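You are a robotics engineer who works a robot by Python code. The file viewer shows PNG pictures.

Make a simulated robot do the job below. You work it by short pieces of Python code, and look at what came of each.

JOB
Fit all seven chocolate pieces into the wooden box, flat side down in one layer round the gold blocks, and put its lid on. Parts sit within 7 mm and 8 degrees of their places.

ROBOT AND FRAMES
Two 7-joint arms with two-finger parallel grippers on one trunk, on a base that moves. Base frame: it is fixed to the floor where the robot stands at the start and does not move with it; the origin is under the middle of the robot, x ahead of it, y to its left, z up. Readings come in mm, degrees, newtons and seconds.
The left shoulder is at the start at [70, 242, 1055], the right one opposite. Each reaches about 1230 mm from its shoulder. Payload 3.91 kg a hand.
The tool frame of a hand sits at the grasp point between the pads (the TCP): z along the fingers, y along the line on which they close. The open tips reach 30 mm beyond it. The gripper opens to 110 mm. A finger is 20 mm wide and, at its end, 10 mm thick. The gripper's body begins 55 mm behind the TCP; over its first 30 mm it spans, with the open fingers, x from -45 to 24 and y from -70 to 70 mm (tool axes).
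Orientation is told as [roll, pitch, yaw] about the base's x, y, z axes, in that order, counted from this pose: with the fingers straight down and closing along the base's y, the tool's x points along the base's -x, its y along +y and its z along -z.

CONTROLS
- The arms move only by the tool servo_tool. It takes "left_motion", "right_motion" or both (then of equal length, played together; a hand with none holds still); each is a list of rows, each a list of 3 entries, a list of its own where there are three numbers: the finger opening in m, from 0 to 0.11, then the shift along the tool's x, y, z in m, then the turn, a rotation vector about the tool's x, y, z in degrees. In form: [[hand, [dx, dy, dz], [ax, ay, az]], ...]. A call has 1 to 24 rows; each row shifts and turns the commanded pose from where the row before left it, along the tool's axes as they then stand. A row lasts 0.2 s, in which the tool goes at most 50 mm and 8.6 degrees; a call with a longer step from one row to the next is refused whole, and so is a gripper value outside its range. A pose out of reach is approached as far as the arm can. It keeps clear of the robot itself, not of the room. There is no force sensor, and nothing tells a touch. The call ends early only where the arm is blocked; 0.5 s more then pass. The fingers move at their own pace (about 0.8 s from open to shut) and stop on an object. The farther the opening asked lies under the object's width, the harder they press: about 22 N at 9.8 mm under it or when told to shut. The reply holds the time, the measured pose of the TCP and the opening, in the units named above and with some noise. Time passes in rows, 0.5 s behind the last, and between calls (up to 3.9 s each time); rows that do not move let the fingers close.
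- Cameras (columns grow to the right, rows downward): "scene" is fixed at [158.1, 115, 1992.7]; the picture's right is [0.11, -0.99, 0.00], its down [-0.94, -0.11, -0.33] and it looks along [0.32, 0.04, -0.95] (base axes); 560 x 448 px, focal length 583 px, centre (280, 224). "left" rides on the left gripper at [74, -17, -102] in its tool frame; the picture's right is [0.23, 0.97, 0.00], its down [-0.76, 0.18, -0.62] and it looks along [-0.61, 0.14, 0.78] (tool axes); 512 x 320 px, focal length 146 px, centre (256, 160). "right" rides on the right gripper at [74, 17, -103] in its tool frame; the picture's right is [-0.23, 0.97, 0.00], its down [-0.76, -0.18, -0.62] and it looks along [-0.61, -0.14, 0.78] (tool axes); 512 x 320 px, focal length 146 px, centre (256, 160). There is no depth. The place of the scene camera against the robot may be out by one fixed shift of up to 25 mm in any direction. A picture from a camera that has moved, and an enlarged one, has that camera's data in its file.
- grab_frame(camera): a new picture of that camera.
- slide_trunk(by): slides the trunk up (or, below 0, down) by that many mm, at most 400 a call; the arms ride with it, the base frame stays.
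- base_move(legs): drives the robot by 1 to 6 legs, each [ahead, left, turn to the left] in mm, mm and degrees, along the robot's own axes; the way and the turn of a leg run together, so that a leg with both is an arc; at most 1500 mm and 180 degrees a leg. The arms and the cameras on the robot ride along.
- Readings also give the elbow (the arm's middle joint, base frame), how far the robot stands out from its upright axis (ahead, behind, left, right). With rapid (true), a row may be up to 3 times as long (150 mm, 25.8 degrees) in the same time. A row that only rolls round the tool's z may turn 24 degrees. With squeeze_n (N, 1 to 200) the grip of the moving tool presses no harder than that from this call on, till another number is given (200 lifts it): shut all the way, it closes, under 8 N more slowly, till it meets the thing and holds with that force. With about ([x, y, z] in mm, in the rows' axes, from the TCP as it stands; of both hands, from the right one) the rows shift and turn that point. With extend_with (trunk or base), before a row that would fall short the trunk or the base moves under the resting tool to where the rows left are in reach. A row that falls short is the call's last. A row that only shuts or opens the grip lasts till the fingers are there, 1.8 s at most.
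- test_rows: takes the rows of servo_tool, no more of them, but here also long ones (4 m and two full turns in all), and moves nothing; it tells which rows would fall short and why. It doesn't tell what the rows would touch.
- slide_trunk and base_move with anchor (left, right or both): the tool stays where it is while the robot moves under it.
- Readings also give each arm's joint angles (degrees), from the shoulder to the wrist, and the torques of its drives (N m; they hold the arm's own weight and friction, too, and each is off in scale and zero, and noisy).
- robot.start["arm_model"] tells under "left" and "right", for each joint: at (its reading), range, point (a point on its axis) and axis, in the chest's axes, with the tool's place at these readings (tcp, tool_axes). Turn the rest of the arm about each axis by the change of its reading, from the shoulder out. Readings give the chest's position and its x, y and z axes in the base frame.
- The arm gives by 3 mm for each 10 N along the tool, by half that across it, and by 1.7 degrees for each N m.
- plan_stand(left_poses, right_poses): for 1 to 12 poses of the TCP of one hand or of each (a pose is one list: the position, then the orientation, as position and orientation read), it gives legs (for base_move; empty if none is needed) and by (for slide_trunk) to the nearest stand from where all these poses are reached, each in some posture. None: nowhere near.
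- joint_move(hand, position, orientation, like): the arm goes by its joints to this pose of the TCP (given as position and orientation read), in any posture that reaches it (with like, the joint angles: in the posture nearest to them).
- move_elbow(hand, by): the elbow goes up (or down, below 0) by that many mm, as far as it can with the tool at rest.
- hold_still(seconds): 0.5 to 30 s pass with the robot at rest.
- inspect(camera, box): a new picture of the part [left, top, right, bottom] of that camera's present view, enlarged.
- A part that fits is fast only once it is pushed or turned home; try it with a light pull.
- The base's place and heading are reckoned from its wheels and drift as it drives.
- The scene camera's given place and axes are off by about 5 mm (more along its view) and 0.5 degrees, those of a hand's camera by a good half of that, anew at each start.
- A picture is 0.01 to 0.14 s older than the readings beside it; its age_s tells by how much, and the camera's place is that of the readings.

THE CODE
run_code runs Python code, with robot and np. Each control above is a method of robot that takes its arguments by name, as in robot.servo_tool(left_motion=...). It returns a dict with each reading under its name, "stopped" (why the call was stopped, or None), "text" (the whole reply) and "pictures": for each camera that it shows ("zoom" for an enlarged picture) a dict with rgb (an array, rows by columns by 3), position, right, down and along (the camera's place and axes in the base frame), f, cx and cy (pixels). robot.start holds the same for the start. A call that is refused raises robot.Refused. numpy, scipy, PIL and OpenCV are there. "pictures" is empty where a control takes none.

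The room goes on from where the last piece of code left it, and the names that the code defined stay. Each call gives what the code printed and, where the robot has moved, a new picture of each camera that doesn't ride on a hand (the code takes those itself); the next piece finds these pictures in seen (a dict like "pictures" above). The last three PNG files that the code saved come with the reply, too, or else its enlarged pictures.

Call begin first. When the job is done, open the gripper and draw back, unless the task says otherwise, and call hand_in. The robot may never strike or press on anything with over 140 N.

Request:
begin()

```text
The code runs in /workdir/runs/start0.
t: 0.0
left_position: [546.2, 516.4, 1183.6]
left_orientation: [-0.1, 0.0, 0.0]
left_opening: 109.9
left_joint angles: [137.2, 79.1, -103.6, 114.2, 112.3, -115.6, 39.1]
left_joint torques: [24.15, -26.95, 15.83, -6.79, -0.66, 0.27, 0.12]
left_elbow: [168.4, 767.9, 1148.5]
right_position: [708.4, -38.0, 1191.5]
right_orientation: [0.0, 0.0, -0.1]
right_opening: 110.2
right_joint angles: [101.2, 27.9, -67.6, 98.2, -75.3, 115.2, -104.5]
right_joint torques: [47.35, -9.33, 14.23, -6.87, -0.01, 0.43, -0.54]
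right_elbow: [551.3, -466.8, 1164.2]
trunk travel left (down, up): [-500.0, 440.0]
robot x, y, heading: [1.1, 3.5, 0.2]
stands out: [763.0, 270.0, 855.0, 553.0]
chest position: [8.1, 3.8, 1054.2]
chest axes: [[1.0, 0.0, -0.0082], [0.0, 1.0, -0.0031], [0.0082, 0.0031, 1.0]]
at 0 s; pictures: scene
```

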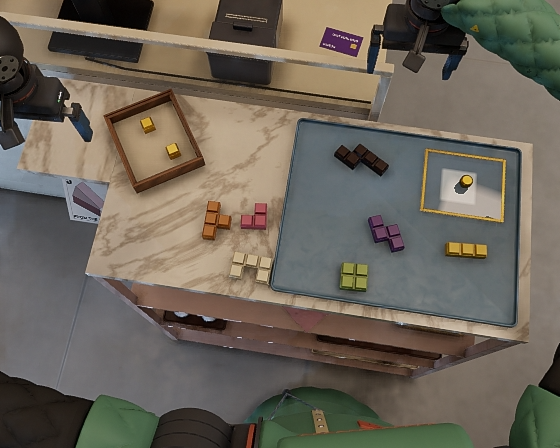

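```python
print(robot.start.keys())
print({k:v for k,v in robot.start['pictures']['scene'].items() if k!='rgb'})
print(robot.start['arm_model'])
from PIL import Image
def save(p,name):
    Image.fromarray(p['rgb']).save(name)
for n,b in [('a',[90,80,220,200]),('b',[185,185,295,295]),('c',[320,130,530,300])]:
    r=robot.inspect(camera='scene',box=b)
    print(r['text'])
    p=r['pictures']['zoom']
    print({k:v for k,v in p.items() if k!='rgb'},p['rgb'].shape)
    save(p,n+'.png')
```

```text
dict_keys(['stopped', 'text', 't', 'left_position', 'left_orientation', 'left_opening', 'left_joint angles', 'left_joint torques', 'left_elbow', 'right_position', 'right_orientation', 'right_opening', 'right_joint angles', 'right_joint torques', 'right_elbow', 'trunk travel left (down, up)', 'robot x, y, heading', 'stands out', 'chest position', 'chest axes', 'pictures', 'arm_model'])
{'position': array([ 158.1,  115. , 1992.7]), 'right': array([ 0.1139, -0.9935,  0.    ]), 'down': array([-0.9393, -0.1077, -0.3256]), 'along': array([ 0.3235,  0.0371, -0.9455]), 'f': 583.2, 'cx': 280.0, 'cy': 224.0, 'age_s': 0.106}
{'left': {'at': [137.18, 79.12, -103.59, 114.17, 112.32, -115.64, 39.09], 'range': [[-66.0, 170.0], [-23.0, 147.0], [-147.0, 147.0], [2.0, 144.0], [-164.0, 164.0], [-115.0, 115.0], [-172.0, 172.0]], 'point': [[61.4, 152.6, 1.7], [61.4, 239.2, 2.0], [82.0, 398.5, 25.1], [160.4, 763.2, 99.4], [287.8, 702.4, 182.8], [523.1, 508.7, 332.3], [523.9, 509.0, 277.3]], 'axis': [[0.0, -1.0, -0.0031], [-0.739, -0.0021, 0.6737], [-0.1271, -0.9816, -0.1425], [0.5629, 0.0469, -0.8252], [-0.693, 0.5709, -0.4403], [-0.6304, -0.7761, -0.014], [-0.0154, -0.0056, 0.9999]], 'slides': [False, False, False, False, False, False, False], 'tcp': [526.0, 509.7, 142.3], 'tool_axes': [[-0.9999, 0.0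, -0.0154], [-0.0001, 1.0, 0.0056], [0.0154, 0.0056, -0.9999]]}, 'right': {'at': [101.23, 27.92, -67.57, 98.23, -75.28, 115.22, -104.45], 'range': [[-66.0, 170.0], [-23.0, 147.0], [-147.0, 147.0], [2.0, 144.0], [-164.0, 164.0], [-115.0, 115.0], [-172.0, 172.0]], 'point': [[61.4, -159.2, 0.7], [61.4, -245.8, 0.5], [201.8, -321.8, 29.3], [542.2, -469.0, 113.8], [610.8, -342.3, 192.1], [685.2, -45.6, 339.3], [686.0, -45.4, 284.4]], 'axis': [[0.0, -1.0, -0.0031], [0.2028, 0.003, -0.9792], [0.8653, -0.4688, 0.1777], [-0.3624, -0.3399, 0.8678], [0.2191, 0.874, 0.4338], [-0.9683, 0.2496, -0.0138], [0.0155, 0.0049, -0.9999]], 'slides': [False, False, False, False, False, False, False], 'tcp': [688.1, -44.7, 149.4], 'tool_axes': [[-0.9999, 0.0, -0.0155], [-0.0001, 1.0, 0.0049], [0.0155, 0.0049, -0.9999]]}}
3.73 times; it has an f, cx and cy of its own
{'position': array([ 158.1,  115. , 1992.7]), 'right': array([ 0.1139, -0.9935,  0.    ]), 'down': array([-0.9393, -0.1077, -0.3256]), 'along': array([ 0.3235,  0.0371, -0.9455]), 'f': 2177.2, 'cx': 746.7, 'cy': 537.6, 'age_s': 0.106} (448, 560, 3)
4.07 times; it has an f, cx and cy of its own
{'position': array([ 158.1,  115. , 1992.7]), 'right': array([ 0.1139, -0.9935,  0.    ]), 'down': array([-0.9393, -0.1077, -0.3256]), 'along': array([ 0.3235,  0.0371, -0.9455]), 'f': 2375.1, 'cx': 442.9, 'cy': 158.8, 'age_s': 0.106} (448, 560, 3)
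2.64 times; it has an f, cx and cy of its own
{'position': array([ 158.1,  115. , 1992.7]), 'right': array([ 0.1139, -0.9935,  0.    ]), 'down': array([-0.9393, -0.1077, -0.3256]), 'along': array([ 0.3235,  0.0371, -0.9455]), 'f': 1536.8, 'cx': -102.1, 'cy': 247.7, 'age_s': 0.106} (448, 560, 3)
at 0 s; pictures: a.png, b.png, c.png
```

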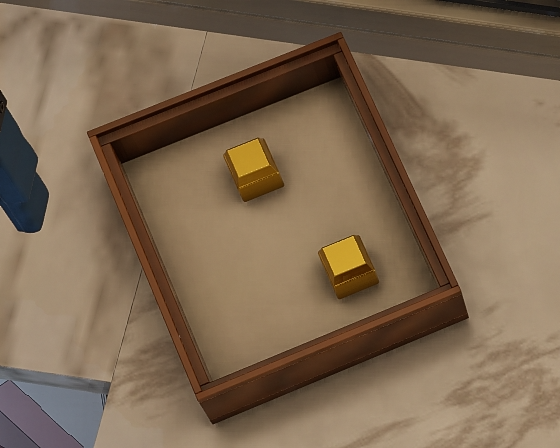

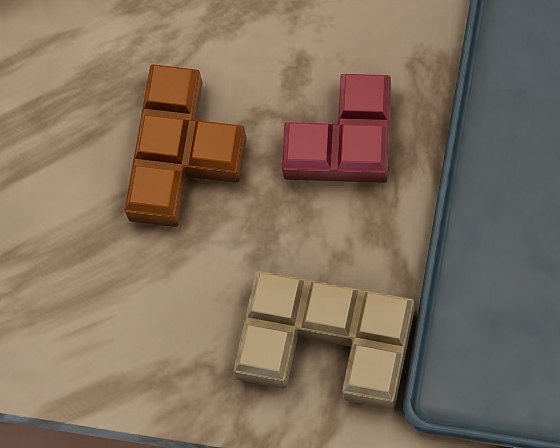

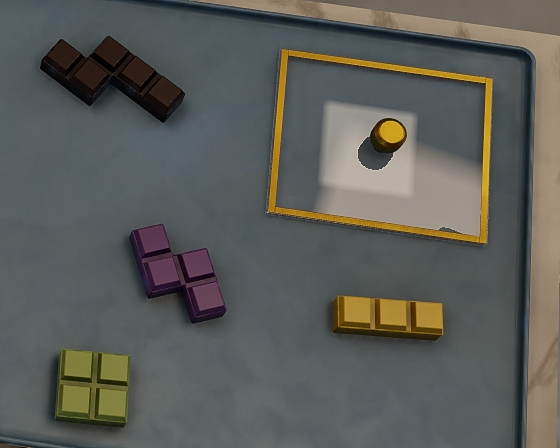

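```python
import time
for c in ['left','right']:
    r=robot.grab_frame(camera=c)
    p=r['pictures'][c]
    print(r['text'])
    print({k:v for k,v in p.items() if k!='rgb'},p['rgb'].shape)
    Image.fromarray(p['rgb']).resize((1024,640),Image.LANCZOS).save(c+'.png')
```

```text
taken
{'position': array([ 471.8,  500.9, 1287.3]), 'right': array([-0.227 ,  0.9739, -0.0013]), 'down': array([0.7615, 0.1783, 0.6231]), 'along': array([ 0.6071,  0.1404, -0.7821]), 'f': 145.5, 'cx': 256.0, 'cy': 160.0, 'age_s': 0.092} (320, 512, 3)
taken
{'position': array([ 634.3,  -19.4, 1295.7]), 'right': array([ 2.277e-01,  9.738e-01, -5.000e-04]), 'down': array([ 0.762 , -0.1778,  0.6226]), 'along': array([ 0.6063, -0.1421, -0.7825]), 'f': 145.5, 'cx': 256.0, 'cy': 160.0, 'age_s': 0.079} (320, 512, 3)
at 0 s; pictures: left.png, right.png
```

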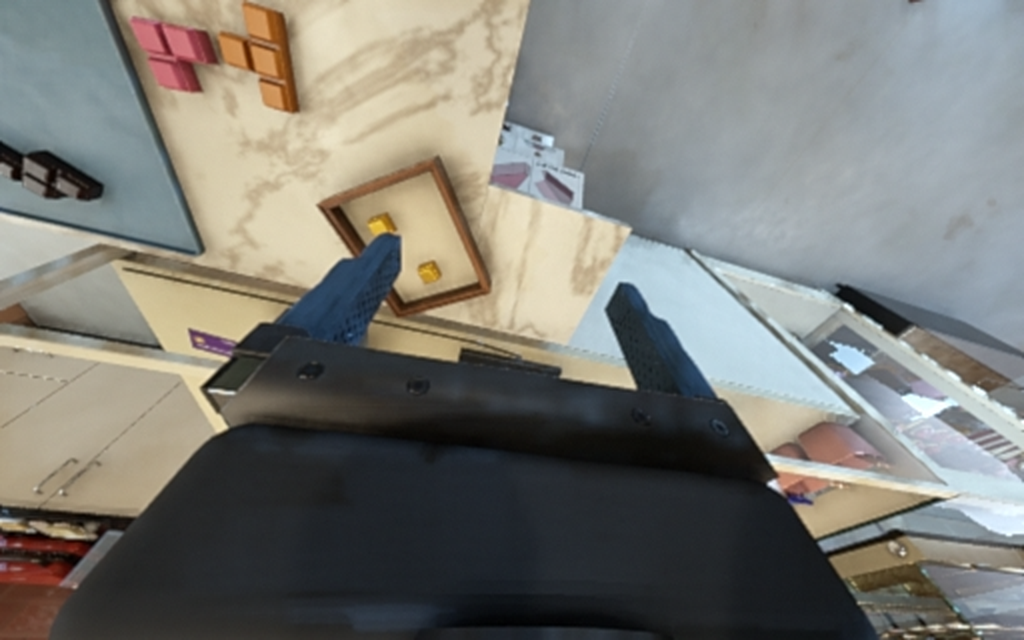

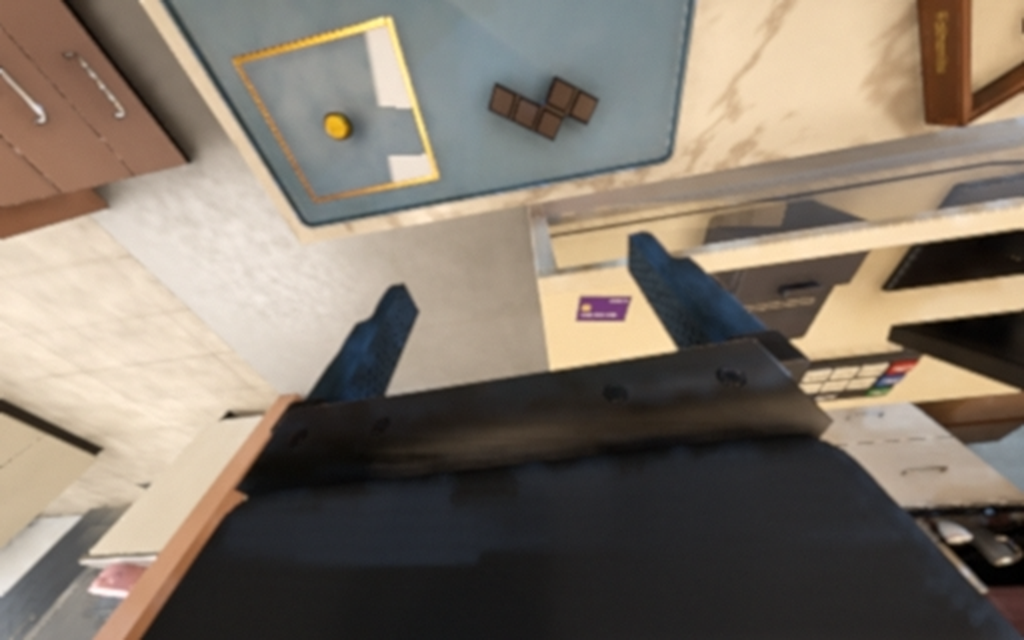

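```python
import cv2
from scipy.spatial.transform import Rotation as Rot
from scipy.optimize import least_squares
def ray(p,u,v):
    d=p['along']+p['right']*(u-p['cx'])/p['f']+p['down']*(v-p['cy'])/p['f']
    return np.array(p['position'],float),d/np.linalg.norm(d)
def hit(p,u,v,z):
    o,d=ray(p,u,v); return o+d*(z-o[2])/d[2]
def proj(p,X):
    X=np.asarray(X,float)-p['position']
    z=X@p['along']
    return np.stack([p['cx']+p['f']*(X@p['right'])/z,p['cy']+p['f']*(X@p['down'])/z],-1)
def tri(*rs):
    A=np.zeros((3,3));b=np.zeros(3)
    for o,d in rs:
        M=np.eye(3)-np.outer(d,d);A+=M;b+=M@o
    X=np.linalg.solve(A,b)
    return X.round(1),[round(float(np.linalg.norm(np.cross(X-o,d))),1) for o,d in rs]
S=robot.start['pictures']['scene']
L0=robot.grab_frame(camera='left')['pictures']['left']
R0=robot.grab_frame(camera='right')['pictures']['right']
print('gold1',tri(ray(S,147,122.5),ray(L0,214,135)))
print('gold2',tri(ray(S,172.7,149),ray(L0,190,111)))
print('box c',tri(ray(S,103.5,115.5),ray(L0,245.5,145.5)))
print('box c',tri(ray(S,132.7,186),ray(L0,219,78)))
print('box c',tri(ray(S,203,157),ray(L0,158.5,103)))
print('knob',tri(ray(S,467,180),ray(R0,168,63)))
print('lid c',tri(ray(S,425,149),ray(R0,219.5,89.5)))
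print('lid c',tri(ray(S,420,210),ray(R0,194.5,8)))
print('lid c',tri(ray(S,504,222),ray(R0,116.5,30)))
print('table corner',tri(ray(S,533,143),ray(R0,151,121)))
print('ledge corner',tri(ray(S,392,66),ray(R0,269,140)))
print('card',tri(ray(S,341,41),ray(R0,302,154)))
print('T',tri(ray(S,224.5,220.5),ray(L0,117,24)))
```

```text
gold1 (array([680.9, 439. , 963.3]), [10.0, 10.0])
gold2 (array([630.8, 380.7, 962. ]), [9.2, 9.2])
box c (array([683.4, 522.8, 974.6]), [7.7, 7.7])
box c (array([543.1, 441.3, 975.6]), [6.7, 6.7])
box c (array([621.5, 318.4, 968.3]), [5.7, 5.7])
knob (array([ 625.4, -179.4,  989.9]), [3.4, 3.4])
lid c (array([ 685.8, -104.7,  984.3]), [0.9, 0.9])
lid c (array([ 568. , -103.9,  963.6]), [0.7, 0.7])
lid c (array([ 561.6, -257.7,  956.2]), [5.2, 5.2])
table corner (array([ 727.2, -313.5,  957.2]), [10.1, 10.1])
ledge corner (array([ 739.2,  -16.3, 1142.9]), [14.1, 14.1])
card (array([989.9,  72.5, 865.1]), [8.7, 8.7])
T (array([504.4, 262.3, 950.8]), [5.2, 5.2])
at 0 s; pictures: none, as the robot has not moved
```

```python
def zoom(cam,box,name=None):
    p=robot.inspect(camera=cam,box=[int(round(b)) for b in box])['pictures']['zoom']
    if name: save(p,name)
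    return p
Z1=zoom('scene',[300,20,440,132],'a.png')
Z2=zoom('right',[240,80,360,155],'b.png')
Z3=zoom('left',[0,90,160,190],'c.png')
print(Z2['rgb'].shape,Z2['f'])
```

```text
(320, 512, 3) 620.8
at 0 s; pictures: a.png, b.png, c.png
```

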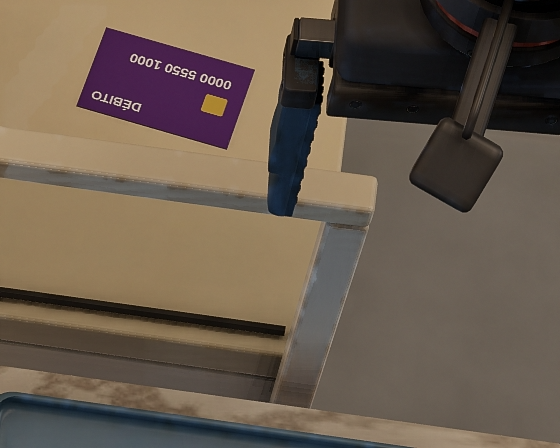

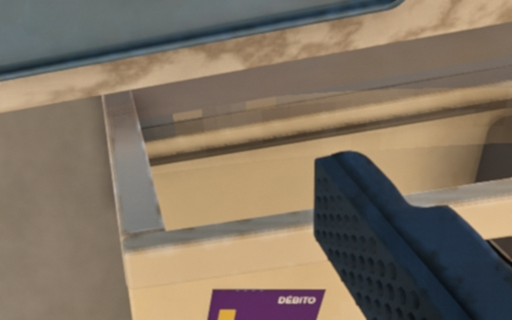

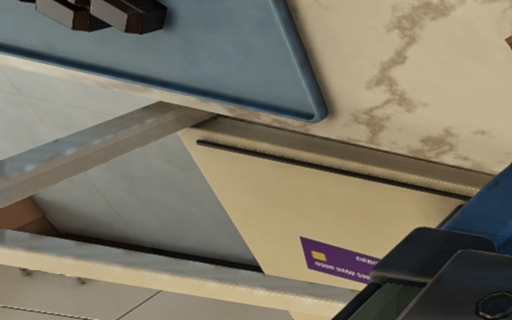

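```python
print('rail top near corner',tri(ray(Z1,375,208),ray(Z2,123,252)))
print('rail low near corner',tri(ray(Z1,368,225),ray(Z2,122,235)))
print('post inner',tri(ray(Z1,325,222),ray(Z2,164,231)))
print('tray corner',tri(ray(Z2,402,2),ray(Z3,326,119)))
print('card corner',tri(ray(Z1,78,106),ray(Z2,324,290)),tri(ray(Z1,228,149),ray(Z2,214,290),ray(Z3,301,237)))
RZ0=np.diag([-1.,1,-1])
def Rof(o): return Rot.from_euler('xyz',o,degrees=True).as_matrix()@RZ0
def oof(R): return Rot.from_matrix(R@RZ0).as_euler('xyz',degrees=True)
st=dict(robot.start)
def upd(r):
    for k,v in r.items():
        if k not in('pictures',): st[k]=v
    if r.get('stopped'): print('STOPPED:',r['stopped'])
    return r
def pose(h): return np.array(st[h+'_position'],float),Rof(st[h+'_orientation'])
grip={'left':0.11,'right':0.11}
def mkrows(p0,R0,p1,R1,g,step=40.,ang=8.,roll=16.):
    rv=Rot.from_matrix(R0.T@R1).as_rotvec(degrees=True)
    d=np.linalg.norm(p1-p0); a=np.linalg.norm(rv)
    n=int(max(1,np.ceil(d/step),np.ceil(a/ang)))
    rows=[];R=R0.copy()
    for i in range(n):
        rows.append([float(g),[float(x) for x in R.T@(p1-p0)/n/1000],[float(x) for x in rv/n]])
        R=R@Rot.from_rotvec(rv/n,degrees=True).as_matrix()
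    return rows
def show(h):
    print(h,st[h+'_position'],st[h+'_orientation'],'open',st[h+'_opening'],'q',st[h+'_joint angles'],'t',st['t'])
def go(h,p=None,o=None,g=None,step=40.,ang=8.,quiet=False,**kw):
    p0,R0=pose(h)
    p1=p0 if p is None else np.array(p,float)
    R1=R0 if o is None else (np.array(o) if np.shape(o)==(3,3) else Rof(o))
    if g is not None: grip[h]=g
    rows=mkrows(p0,R0,p1,R1,grip[h],step,ang)
    for i in range(0,len(rows),24):
        r=upd(robot.servo_tool(**{h+'_motion':rows[i:i+24]},**kw))
        if r['stopped']: print(r['text']);break
    if not quiet: show(h)
    return r
def test(h,p,o):
    p0,R0=pose(h)
    R1=(np.array(o) if np.shape(o)==(3,3) else Rof(o))
    rows=mkrows(p0,R0,np.array(p,float),R1,grip[h],60,15)
    r=robot.test_rows(**{h+'_motion':rows}); print(r['text'])
test('left',[560,430,1120],[0,0,0])
test('left',[620,420,970],[0,0,30])
test('left',[620,420,970],[0,0,-60])
test('left',[460,-200,970],[0,0,0])
test('left',[460,0,970],[0,0,-90])
```

```text
rail top near corner (array([ 746.4,  -20.1, 1121.6]), [9.5, 9.5])
rail low near corner (array([ 740.8,  -18.8, 1118.5]), [9.2, 9.2])
post inner (array([ 772.4,   -4.7, 1068.4]), [9.3, 9.3])
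tray corner (array([736.2, 137.2, 927.6]), [0.5, 0.5])
card corner (array([963.5, 119. , 876.1]), [7.0, 7.0]) (array([919.8,  30.5, 905.6]), [11.1, 5.6, 5.5])
every row is in reach
every row is in reach
every row is in reach
every row is in reach
every row is in reach
at 0 s; pictures: scene
```

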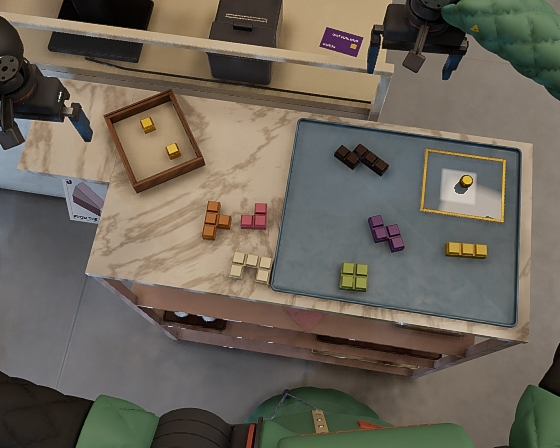

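```python
def hires(cam,box=None,s=4):
    W,H=(560,448) if cam=='scene' else (512,320)
    base=robot.grab_frame(camera=cam)['pictures'][cam]
    if box is None: box=[0,0,W,H]
    tw,th=W//s,H//s
    x0,y0,x1,y1=box
    out=np.zeros(((y1-y0)*s,(x1-x0)*s,3),np.uint8)
    P=dict(base);P['f']=base['f']*s;P['cx']=(base['cx']-x0)*s;P['cy']=(base['cy']-y0)*s
    pos=[]
    xs=sorted(set([min(x,W-tw) for x in range(x0,x1,tw)]));ys=sorted(set([min(y,H-th) for y in range(y0,y1,th)]))
    for y in ys:
        for x in xs:
            z=robot.inspect(camera=cam,box=[x,y,x+tw,y+th])['pictures']['zoom']
            k=P['f']/z['f']
            # pixel centres at +0.5
            M=np.array([[k,0,P['cx']-k*z['cx']+0.5*k-0.5],[0,k,P['cy']-k*z['cy']+0.5*k-0.5]])
            w=cv2.warpAffine(z['rgb'],M,(out.shape[1],out.shape[0]),flags=cv2.INTER_LINEAR,borderMode=cv2.BORDER_REPLICATE)
            m=cv2.warpAffine(np.ones(z['rgb'].shape[:2],np.uint8),M,(out.shape[1],out.shape[0]),flags=cv2.INTER_NEAREST)>0
            out[m]=w[m]; pos.append(np.r_[z['position'],z['along'],z['right']])
    P['rgb']=out; P['cam']=cam
    P['spread']=np.std(pos,0)
    if cam!='scene': P['tcp']=pose(cam)
    return P
go('left',[580,430,1120],[0,0,0])
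t0=time.time()
A1=hires('left',[0,0,512,160]); print(time.time()-t0,A1['spread'],A1['f'])
save(A1,'a.png')
```

```text
left [580.0, 428.0, 1123.0] [-0.2, 0.0, 0.0] open 109.9 q [132.6, 73.2, -106.6, 118.7, 112.2, -105.2, 46.8] t 1.8
4.702893257141113 [5.68434189e-14 5.68434189e-14 0.00000000e+00 0.00000000e+00
 0.00000000e+00 1.11022302e-16 0.00000000e+00 1.11022302e-16
 0.00000000e+00] 582.0
at 2 s; pictures: scene
```

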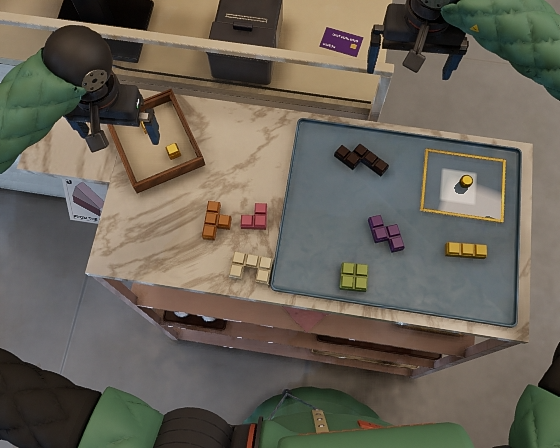

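View /workdir/runs/start0/a.png

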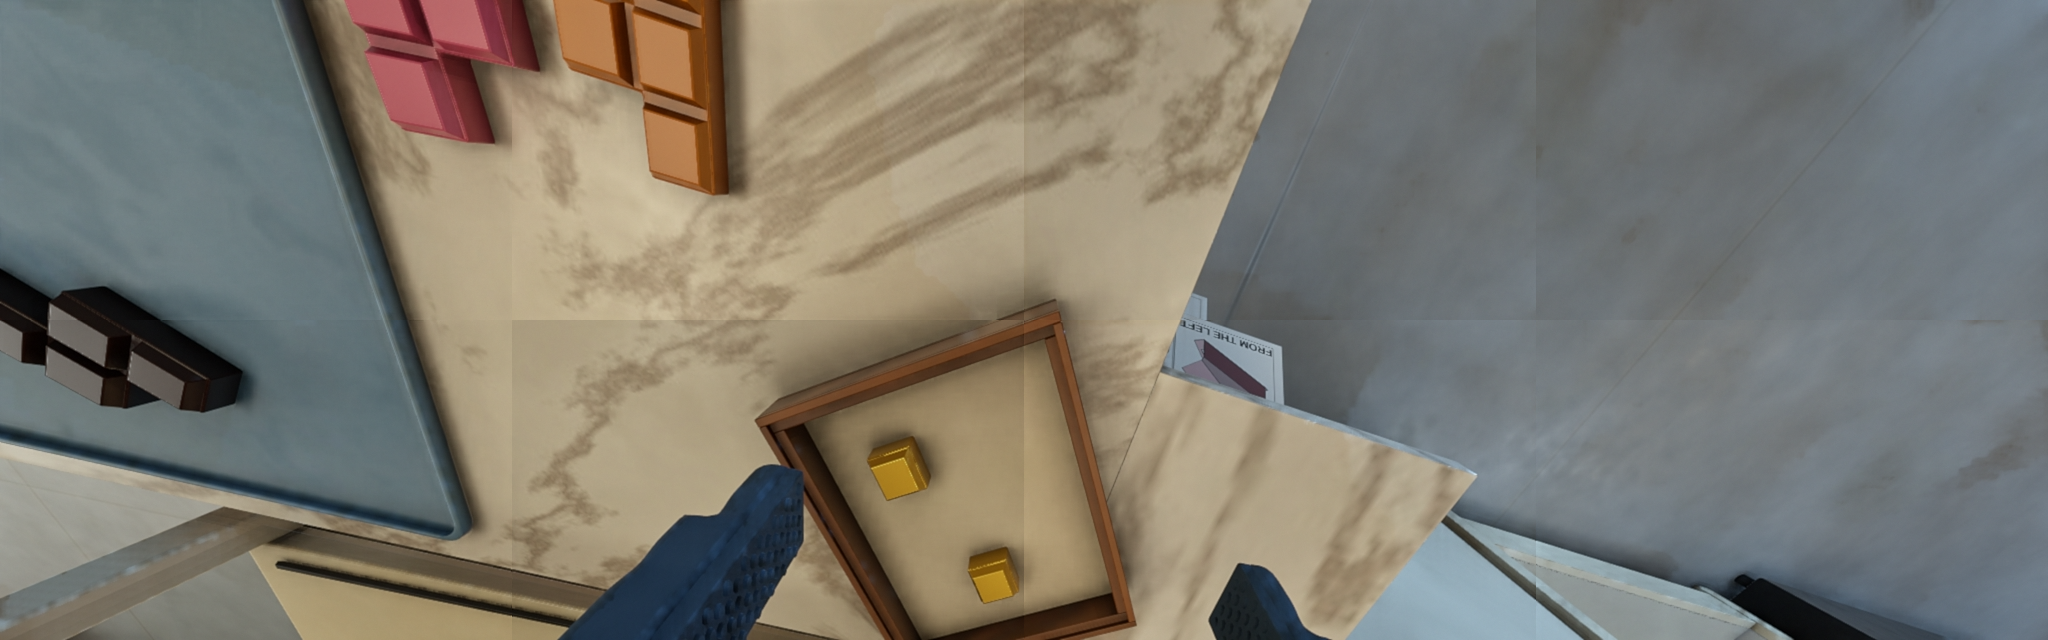

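```python
views=[A1]
for p,o in [([640,410,1100],[0,0,0]),([620,400,1100],[0,0,35]),([600,330,1090],[0,0,-40]),([560,330,1130],[0,0,-85]),([520,280,1070],[0,0,0]),([500,300,1110],[0,20,0])]:
    go('left',p,o)
    upd(robot.hold_still(seconds=0.5))
    V=hires('left',[0,0,512,160]); views.append(V); show('left')
SC=hires('scene',[0,0,560,336]); 
def small(V,name,w=1280):
    im=Image.fromarray(V['rgb'] if isinstance(V,dict) else V); 
    if im.width>w: im=im.resize((w,int(im.height*w/im.width)),Image.LANCZOS)
    im.save(name)
small(np.vstack([v['rgb'] for v in views[1:4]]),'v1.png',1000)
small(np.vstack([v['rgb'] for v in views[4:7]]),'v2.png',1000)
```

```text
left [640.1, 413.3, 1099.7] [0.3, 0.3, 0.1] open 109.9 q [128.1, 68.2, -107.7, 113.9, 109.3, -101.0, 45.4] t 2.7
left [640.9, 412.4, 1099.7] [0.3, 0.2, 0.0] open 109.9 q [128.0, 68.1, -107.6, 113.9, 109.3, -100.9, 45.4] t 3.2
left [618.1, 398.3, 1101.2] [-0.1, 0.0, 35.1] open 109.9 q [130.4, 68.7, -109.1, 116.9, 110.7, -100.1, 82.6] t 4.5
left [618.2, 398.6, 1101.1] [-0.1, 0.0, 35.1] open 109.9 q [130.4, 68.7, -109.0, 116.8, 110.7, -100.1, 82.5] t 5.0
left [599.2, 330.6, 1088.6] [0.1, -0.1, -40.4] open 109.9 q [125.0, 65.2, -103.0, 121.7, 111.6, -98.2, 16.0] t 7.4
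left [599.3, 330.7, 1088.6] [0.0, -0.1, -40.2] open 109.9 q [125.0, 65.2, -103.0, 121.7, 111.6, -98.2, 16.2] t 7.9
left [558.9, 329.2, 1128.9] [0.2, 0.0, -84.7] open 109.9 q [125.8, 66.7, -97.2, 124.0, 115.8, -103.0, -25.5] t 9.6
left [559.3, 329.3, 1129.1] [0.2, 0.0, -84.6] open 109.9 q [125.8, 66.6, -97.2, 123.9, 115.8, -103.0, -25.4] t 10.1
left [519.3, 280.9, 1069.2] [0.0, 0.3, -0.4] open 109.9 q [129.9, 65.2, -106.3, 132.5, 115.4, -94.1, 65.6] t 12.6
left [519.5, 280.9, 1069.4] [0.0, 0.3, -0.4] open 109.9 q [129.9, 65.2, -106.2, 132.5, 115.4, -94.1, 65.4] t 13.1
left [500.1, 299.6, 1110.3] [-0.1, 20.0, 0.0] open 109.9 q [130.9, 63.7, -107.0, 125.6, 133.4, -105.4, 63.9] t 14.7
left [500.1, 299.6, 1110.4] [-0.1, 20.0, 0.0] open 109.9 q [130.9, 63.7, -107.0, 125.6, 133.4, -105.4, 63.9] t 15.2
at 15 s; pictures: scene, v1.png, v2.png
```

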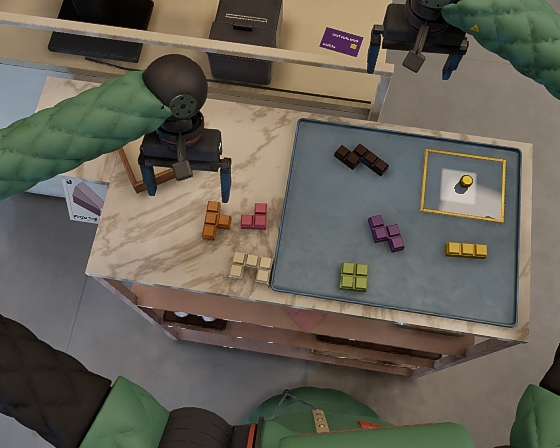

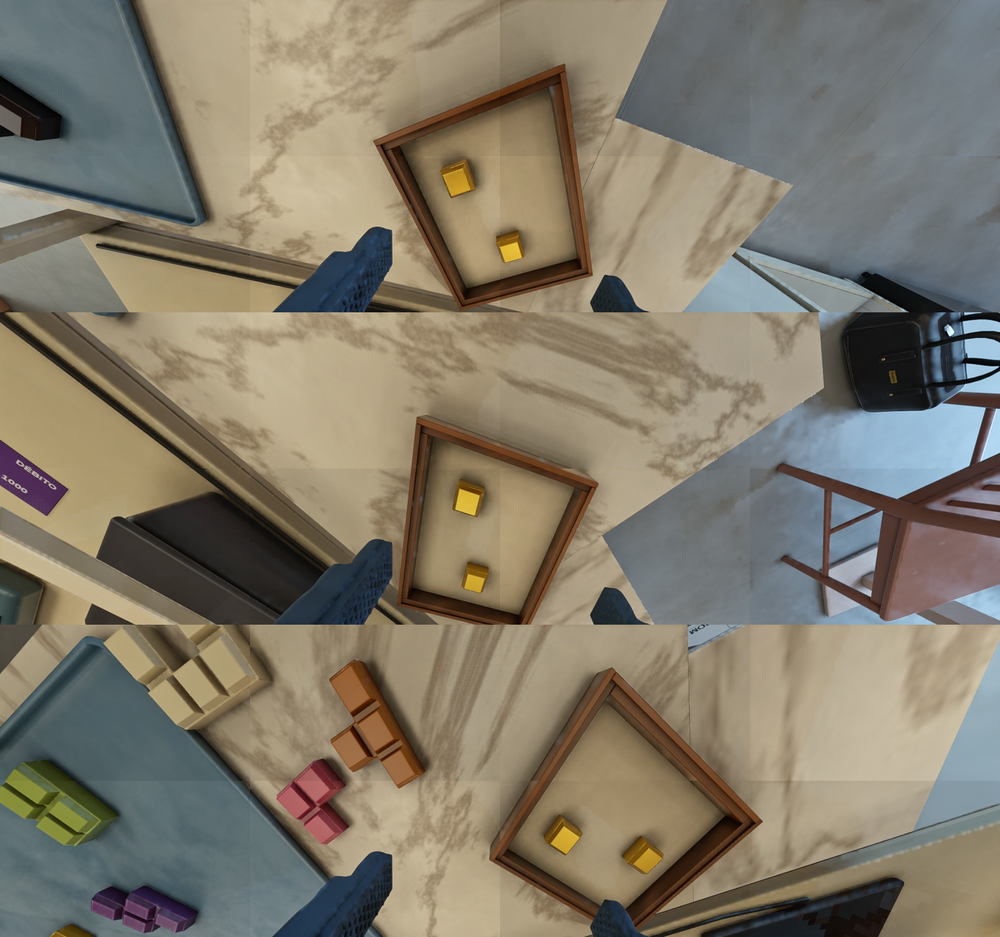

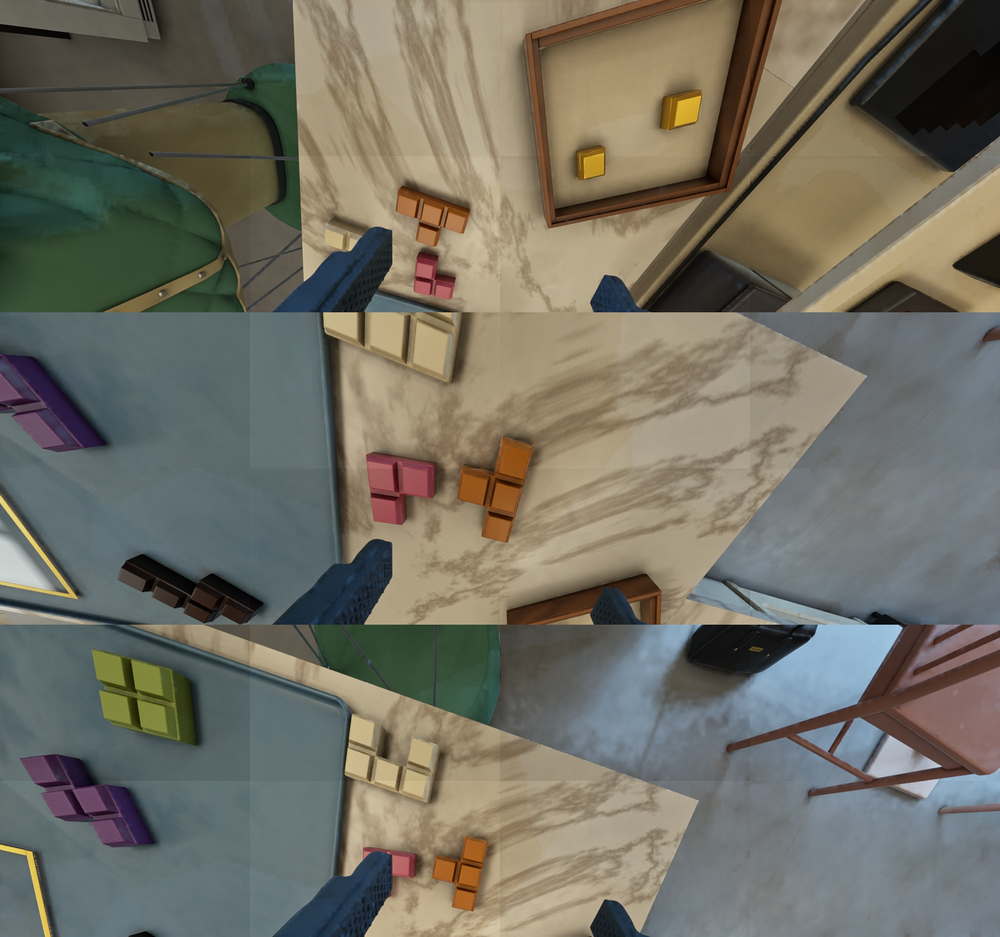

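```python
def ortho(P,z,c,half,res=0.5,yaw=0.):
    # top view: up = +x (rotated by yaw), left = +y
    hx,hy=(half,half) if np.isscalar(half) else half
    n0,n1=int(2*hx/res),int(2*hy/res)
    a=hx-(np.arange(n0)+0.5)*res; b=hy-(np.arange(n1)+0.5)*res
    Aa,Bb=np.meshgrid(a,b,indexing='ij')
    cs,sn=np.cos(np.radians(yaw)),np.sin(np.radians(yaw))
    X=np.stack([c[0]+cs*Aa-sn*Bb,c[1]+sn*Aa+cs*Bb,np.full_like(Aa,z)],-1)
    uv=proj(P,X).astype(np.float32)-0.5
    uv[((X-P['position'])@P['along'])<1]=-10
    im=cv2.remap(P['rgb'],uv[...,0],uv[...,1],cv2.INTER_LINEAR)
    def toW(u,v):
        aa=hx-(np.asarray(v)+0.5)*res;bb=hy-(np.asarray(u)+0.5)*res
        return np.stack([c[0]+cs*aa-sn*bb,c[1]+sn*aa+cs*bb,np.full_like(aa,z,dtype=float)],-1)
    return im,toW
sift=cv2.SIFT_create(nfeatures=6000,contrastThreshold=0.008)
def feats(P,z=938,c=(560,300),half=(200,220),res=0.5):
    im,toW=ortho(P,z,c,half,res)
    g=cv2.cvtColor(im,cv2.COLOR_RGB2GRAY)
    m=cv2.erode((g>0).astype(np.uint8),np.ones((15,15),np.uint8))
    k,d=sift.detectAndCompute(g,m)
    uv=np.array([x.pt for x in k]); W=toW(uv[:,0],uv[:,1])
    return W,proj(P,W),d
def match(F1,F2,maxd=30,th=0.7):
    m=cv2.BFMatcher().knnMatch(F1[2],F2[2],k=2)
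    m=np.array([(a.queryIdx,a.trainIdx) for a,b in m if a.distance<0.8*b.distance])
    if len(m)<8: return np.zeros((0,2),int)
    m=m[np.linalg.norm(F1[0][m[:,0]]-F2[0][m[:,1]],axis=1)<maxd]
    if len(m)<10: return np.zeros((0,2),int)
    H,inl=cv2.findHomography(F1[0][m[:,0],:2],F2[0][m[:,1],:2],cv2.RANSAC,th)
    if H is None: return np.zeros((0,2),int)
    return m[inl[:,0]>0]
FF=[feats(v) for v in views]
MM={}
for i in range(len(views)):
    for j in range(i):
        m=match(FF[i],FF[j])
        if len(m)>=15: MM[i,j]=m
        print(i,j,len(m),(FF[i][0][m[:,0]]-FF[j][0][m[:,1]]).mean(0).round(1) if len(m) else '')
def corr(P,x,dx=None):
    # x: shift (cam axes) and rotvec (deg, cam axes); dx: extra world shift and turn
    C=np.stack([P['right'],P['down'],P['along']],1)
    U,_,Vt=np.linalg.svd(C);C=U@Vt
    Q=dict(P); Q['position']=P['position']+C@x[:3]
    C2=C@Rot.from_rotvec(x[3:6],degrees=True).as_matrix()
    if dx is not None:
        Q['position']=Q['position']+dx[:3]; C2=Rot.from_rotvec(dx[3:6],degrees=True).as_matrix()@C2
    Q['right'],Q['down'],Q['along']=C2.T
    if len(x)>6: Q['f']=P['f']*(1+x[6]/100)
    return Q
def hits(P,uv,z):
    d=P['along']+np.outer((uv[:,0]-P['cx'])/P['f'],P['right'])+np.outer((uv[:,1]-P['cy'])/P['f'],P['down'])
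    return P['position']+d*((z-P['position'][2])/d[:,2])[:,None]
def res(x):
    Q=[corr(v,x[:7],x[8+6*i:14+6*i]) for i,v in enumerate(views)]
    r=[]
    for (i,j),m in MM.items():
        r.append((hits(Q[i],FF[i][1][m[:,0]],x[7])-hits(Q[j],FF[j][1][m[:,1]],x[7]))[:,:2].ravel()/0.4/np.sqrt(max(1,len(m)/30)))
    r.append(x[:3]/3);r.append(x[3:6]/0.4);r.append(x[6:7]/0.3)
    r.append((x[8:].reshape(-1,6)/np.array([.3,.3,.3,.07,.07,.07])).ravel())
    return np.concatenate(r)
x0=np.zeros(8+6*len(views));x0[7]=938
sol=least_squares(res,x0,loss='soft_l1')
np.set_printoptions(suppress=True,precision=2,linewidth=160)
print(sol.x[:8]);print(sol.x[8:].reshape(-1,6));print(np.sqrt(np.mean(sol.fun**2)))
print(np.sqrt(np.diag(np.linalg.inv(sol.jac.T@sol.jac)))[:8])
```

```text
1 0 405 [ 2.6 -0.5  0. ]
2 0 425 [ 4.1 -3.7  0. ]
2 1 285 [ 0.7 -2.5  0. ]
3 0 333 [ 0.3 -3.3  0. ]
3 1 257 [-2.8 -2.7  0. ]
3 2 224 [-3.7 -0.3  0. ]
4 0 414 [ 0.3 -1.1  0. ]
4 1 245 [-2.4 -0.5  0. ]
4 2 258 [-4.   2.5  0. ]
4 3 402 [-0.1  2.1  0. ]
5 0 432 [-4.2 -9.8  0. ]
5 1 179 [-7.9 -7.9  0. ]
5 2 426 [-8.7 -6.7  0. ]
5 3 252 [-5.  -5.4  0. ]
5 4 454 [-4.  -8.5  0. ]
6 0 229 [-4.1 -7.9  0. ]
6 1 20 [-7.1 -7.5  0. ]
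6 2 333 [-9.5 -3.3  0. ]
6 3 76 [-5.2 -4.8  0. ]
6 4 377 [-4.5 -7.   0. ]
6 5 679 [-0.9  2.2  0. ]
[  0.23   2.48  -4.21   0.04   0.15  -0.03   0.01 923.93]
[[ 0.07 -0.32 -0.46  0.01  0.03 -0.01]
 [ 0.26  0.01 -0.02  0.06 -0.05 -0.05]
 [-0.02  0.    0.58  0.01  0.06  0.07]
 [-0.1   0.69  0.31  0.03 -0.05  0.  ]
 [ 0.04 -0.09 -0.13 -0.02  0.03  0.04]
 [-0.36 -0.21  0.26 -0.05  0.07 -0.08]
 [ 0.04  0.25 -0.94 -0.07 -0.05  0.06]]
0.136867626008397
[0.3  1.19 1.41 0.05 0.11 0.13 0.09 2.35]
at 15 s; pictures: none, as the robot has not moved
```

```python
for p,o in [([500,300,1080],[0,35,0]),([520,320,1080],[-30,5,0]),([520,280,1080],[25,5,0]),([540,300,1070],[0,-15,0])]:
    go('left',p,o,quiet=True)
    upd(robot.hold_still(seconds=0.5))
    V=hires('left',[0,0,512,160]); views.append(V); show('left')
go('left',[520,300,1080],[0,0,0])
FI=[]
for g in [0.11,0.07,0.035,0.0]:
    grip['left']=g
    upd(robot.servo_tool(left_motion=[[g,[0,0,0],[0,0,0]]]))
    upd(robot.hold_still(seconds=0.5))
    V=hires('left',[150,100,360,206],s=6); V['open']=st['left_opening']; FI.append(V); print(V['open'])
small(np.vstack([v['rgb'] for v in FI[:2]]),'f1.png',1260)
small(np.vstack([v['rgb'] for v in FI[2:]]),'f2.png',1260)
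```

```text
left [499.4, 299.4, 1079.6] [0.2, 34.9, -0.1] open 109.9 q [127.0, 61.9, -110.8, 123.2, 141.0, -108.7, 63.8] t 16.6
left [520.0, 320.5, 1080.1] [-29.7, 5.0, 0.4] open 109.9 q [124.9, 78.7, -102.7, 128.3, 130.4, -81.6, 53.3] t 18.7
left [520.9, 279.0, 1081.0] [24.6, 4.9, -0.3] open 109.9 q [135.8, 53.4, -114.8, 131.1, 113.7, -108.5, 68.5] t 21.0
left [538.5, 301.9, 1070.7] [0.6, -15.1, -0.2] open 109.9 q [134.6, 68.8, -110.0, 135.9, 102.0, -88.3, 64.9] t 22.7
left [522.3, 299.7, 1079.2] [-0.5, 0.0, 0.0] open 109.9 q [134.6, 66.6, -110.4, 131.6, 116.2, -94.1, 62.9] t 23.5
109.9
70.2
35.0
0.1
at 28 s; pictures: scene, f1.png, f2.png
```

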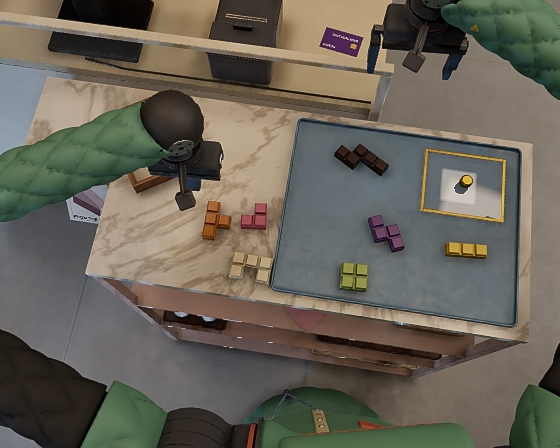

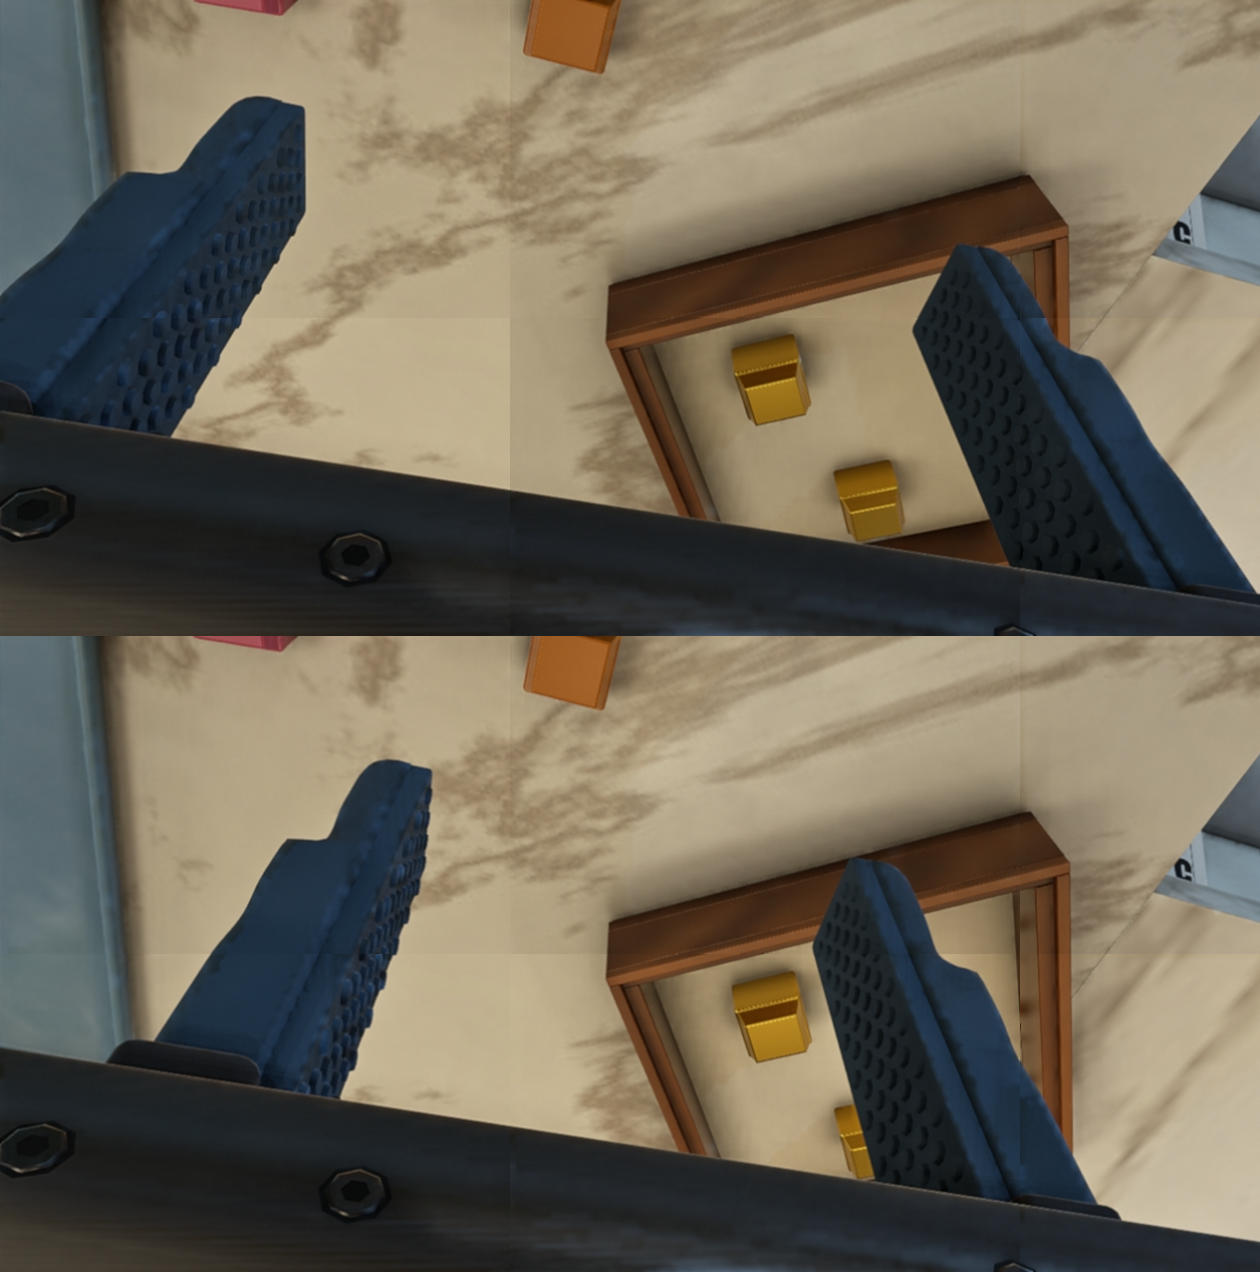

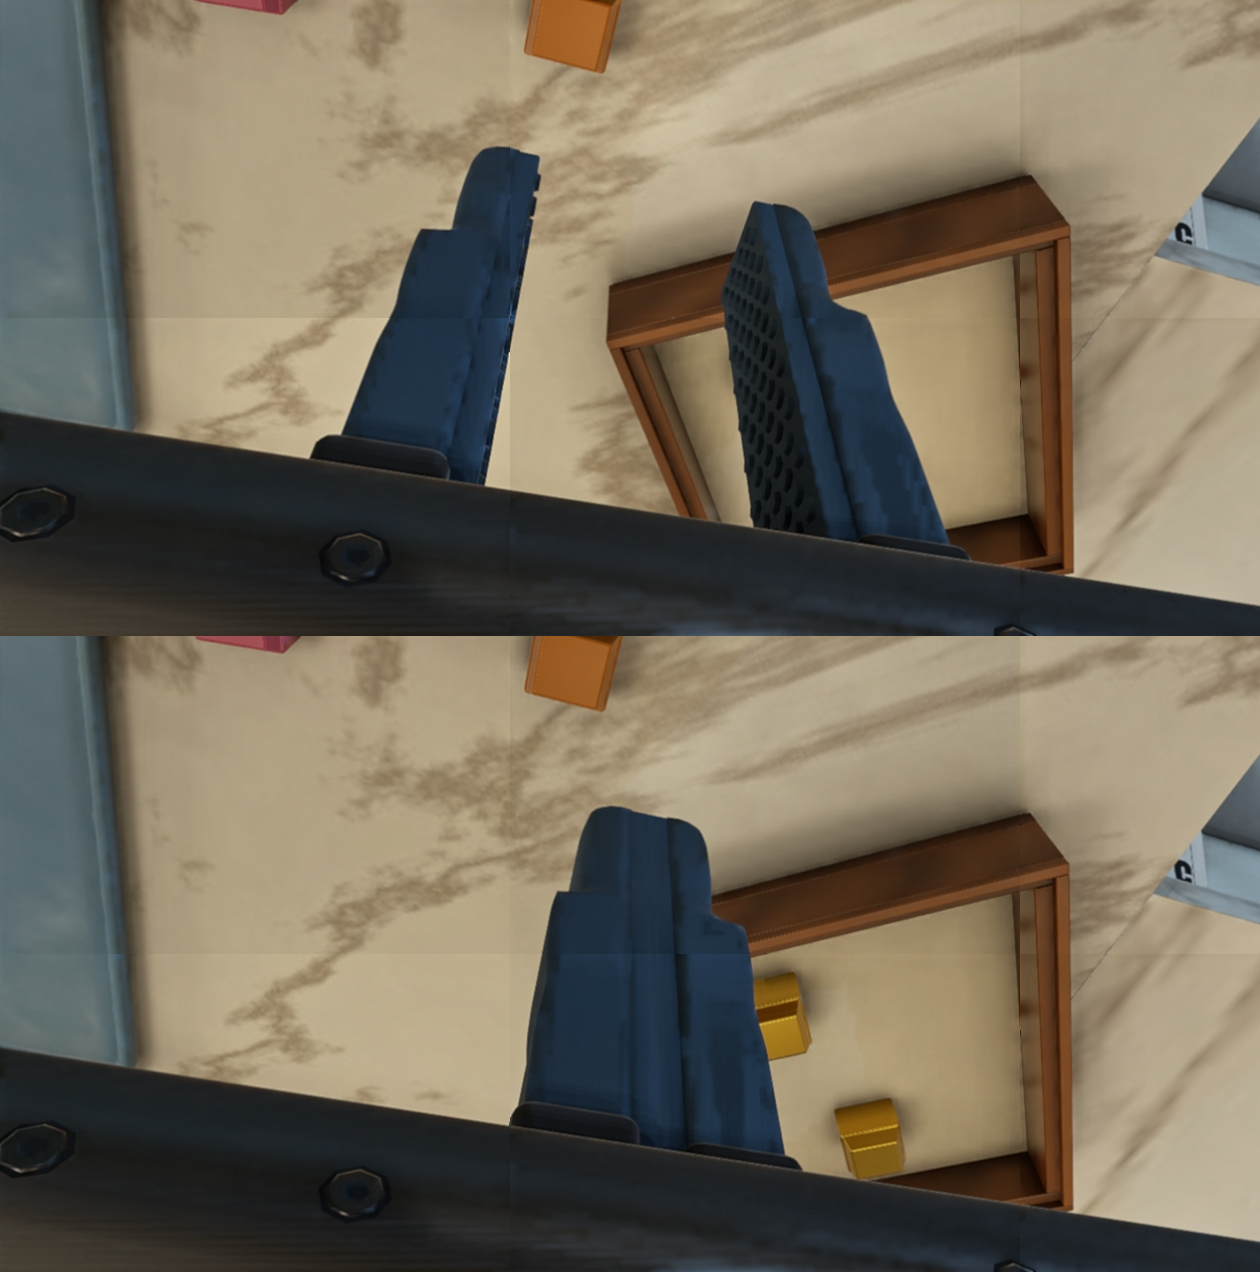

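```python
FF=[feats(v,z=924) for v in views]
MM={}
for i in range(len(views)):
    for j in range(i):
        m=match(FF[i],FF[j])
        if len(m)>=25: MM[i,j]=m
x0=np.zeros(8+6*len(views));x0[:8]=sol.x[:8]
sol=least_squares(res,x0,loss='soft_l1')
print(sol.x[:8]);print(sol.x[8:].reshape(-1,6));print(np.sqrt(np.mean(sol.fun**2)))
print(np.sqrt(np.diag(np.linalg.inv(sol.jac.T@sol.jac)))[:8])
CAL={'left':sol.x[:6].copy()}
def toolcam(V):
    Q=corr(V,CAL[V['cam']]); p,R=V['tcp']
    T=dict(Q);T['position']=R.T@(Q['position']-p)
    for k in('right','down','along'): T[k]=R.T@Q[k]
    return T
T=toolcam(FI[0]);print(T['position'],T['along'])
def sh(r,dy): return (r[0]-np.array([0,dy,0]),r[1])
print('near tip corner',tri(sh(ray(T,304,107),-55),sh(ray(T,432,770-636),-35.1),sh(ray(T,539,156),-17.5),sh(ray(T,957,245),55),sh(ray(T,849,858-636),35.1),sh(ray(T,754,201),17.5)))
print('far tip corner',tri(sh(ray(T,305,212),-55),sh(ray(T,913,329),55),sh(ray(T,813,945-636),35.1),sh(ray(T,722,290),17.5)))
print('outer step',tri(sh(ray(T,124,172),-55),sh(ray(T,288,840-636),-35.1),sh(ray(T,420,230),-17.5),sh(ray(T,556,893-636),0)))
print('inner step',tri(sh(ray(T,178,174),-55),sh(ray(T,328,840-636),-35.1),sh(ray(T,452,230),-17.5),sh(ray(T,571,892-636),0)))
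VC=[corr(v,sol.x[:7],sol.x[8+6*i:14+6*i]) for i,v in enumerate(views)]
ims=[ortho(VC[i],928,(655,420),130,0.4)[0] for i in (1,2,3,4)]
Image.fromarray(np.vstack([np.hstack(ims[:2]),np.hstack(ims[2:])])).save('o1.png')
```

```text
[  0.4   -0.38  -0.84   0.03  -0.04   0.13   0.   919.34]
[[ 0.13 -0.15 -0.47  0.01  0.04 -0.04]
 [ 0.46 -0.02 -0.04  0.04 -0.02 -0.08]
 [-0.15 -0.03  0.67 -0.01  0.1   0.05]
 [-0.19  0.67  0.32  0.02 -0.04 -0.03]
 [-0.04 -0.14 -0.06 -0.03  0.01  0.01]
 [-0.95  0.13  0.37 -0.05  0.1  -0.13]
 [ 0.68  0.63 -1.13 -0.   -0.1  -0.  ]
 [ 0.36 -0.43 -0.06 -0.05 -0.07  0.03]
 [-0.66 -0.23  0.14 -0.03 -0.    0.03]
 [-0.37  0.09  0.16  0.05  0.    0.15]
 [ 0.43 -0.01 -1.36 -0.04  0.01  0.05]]
0.1149940620965041
[0.26 0.39 0.56 0.04 0.06 0.07 0.06 0.64]
[  76.61  -18.63 -104.63] [-0.61  0.14  0.78]
near tip corner (array([13. , -1.9, 25.6]), [0.2, 0.0, 0.5, 0.2, 0.1, 0.6])
far tip corner (array([-5.7, -1.5, 25.9]), [0.3, 0.2, 0.1, 0.4])
outer step (array([ 13.4, -15.3,  -3.7]), [0.0, 0.2, 0.5, 0.2])
inner step (array([  8.9, -12.6,   5.2]), [0.3, 0.2, 0.0, 0.4])
at 28 s; pictures: o1.png
```

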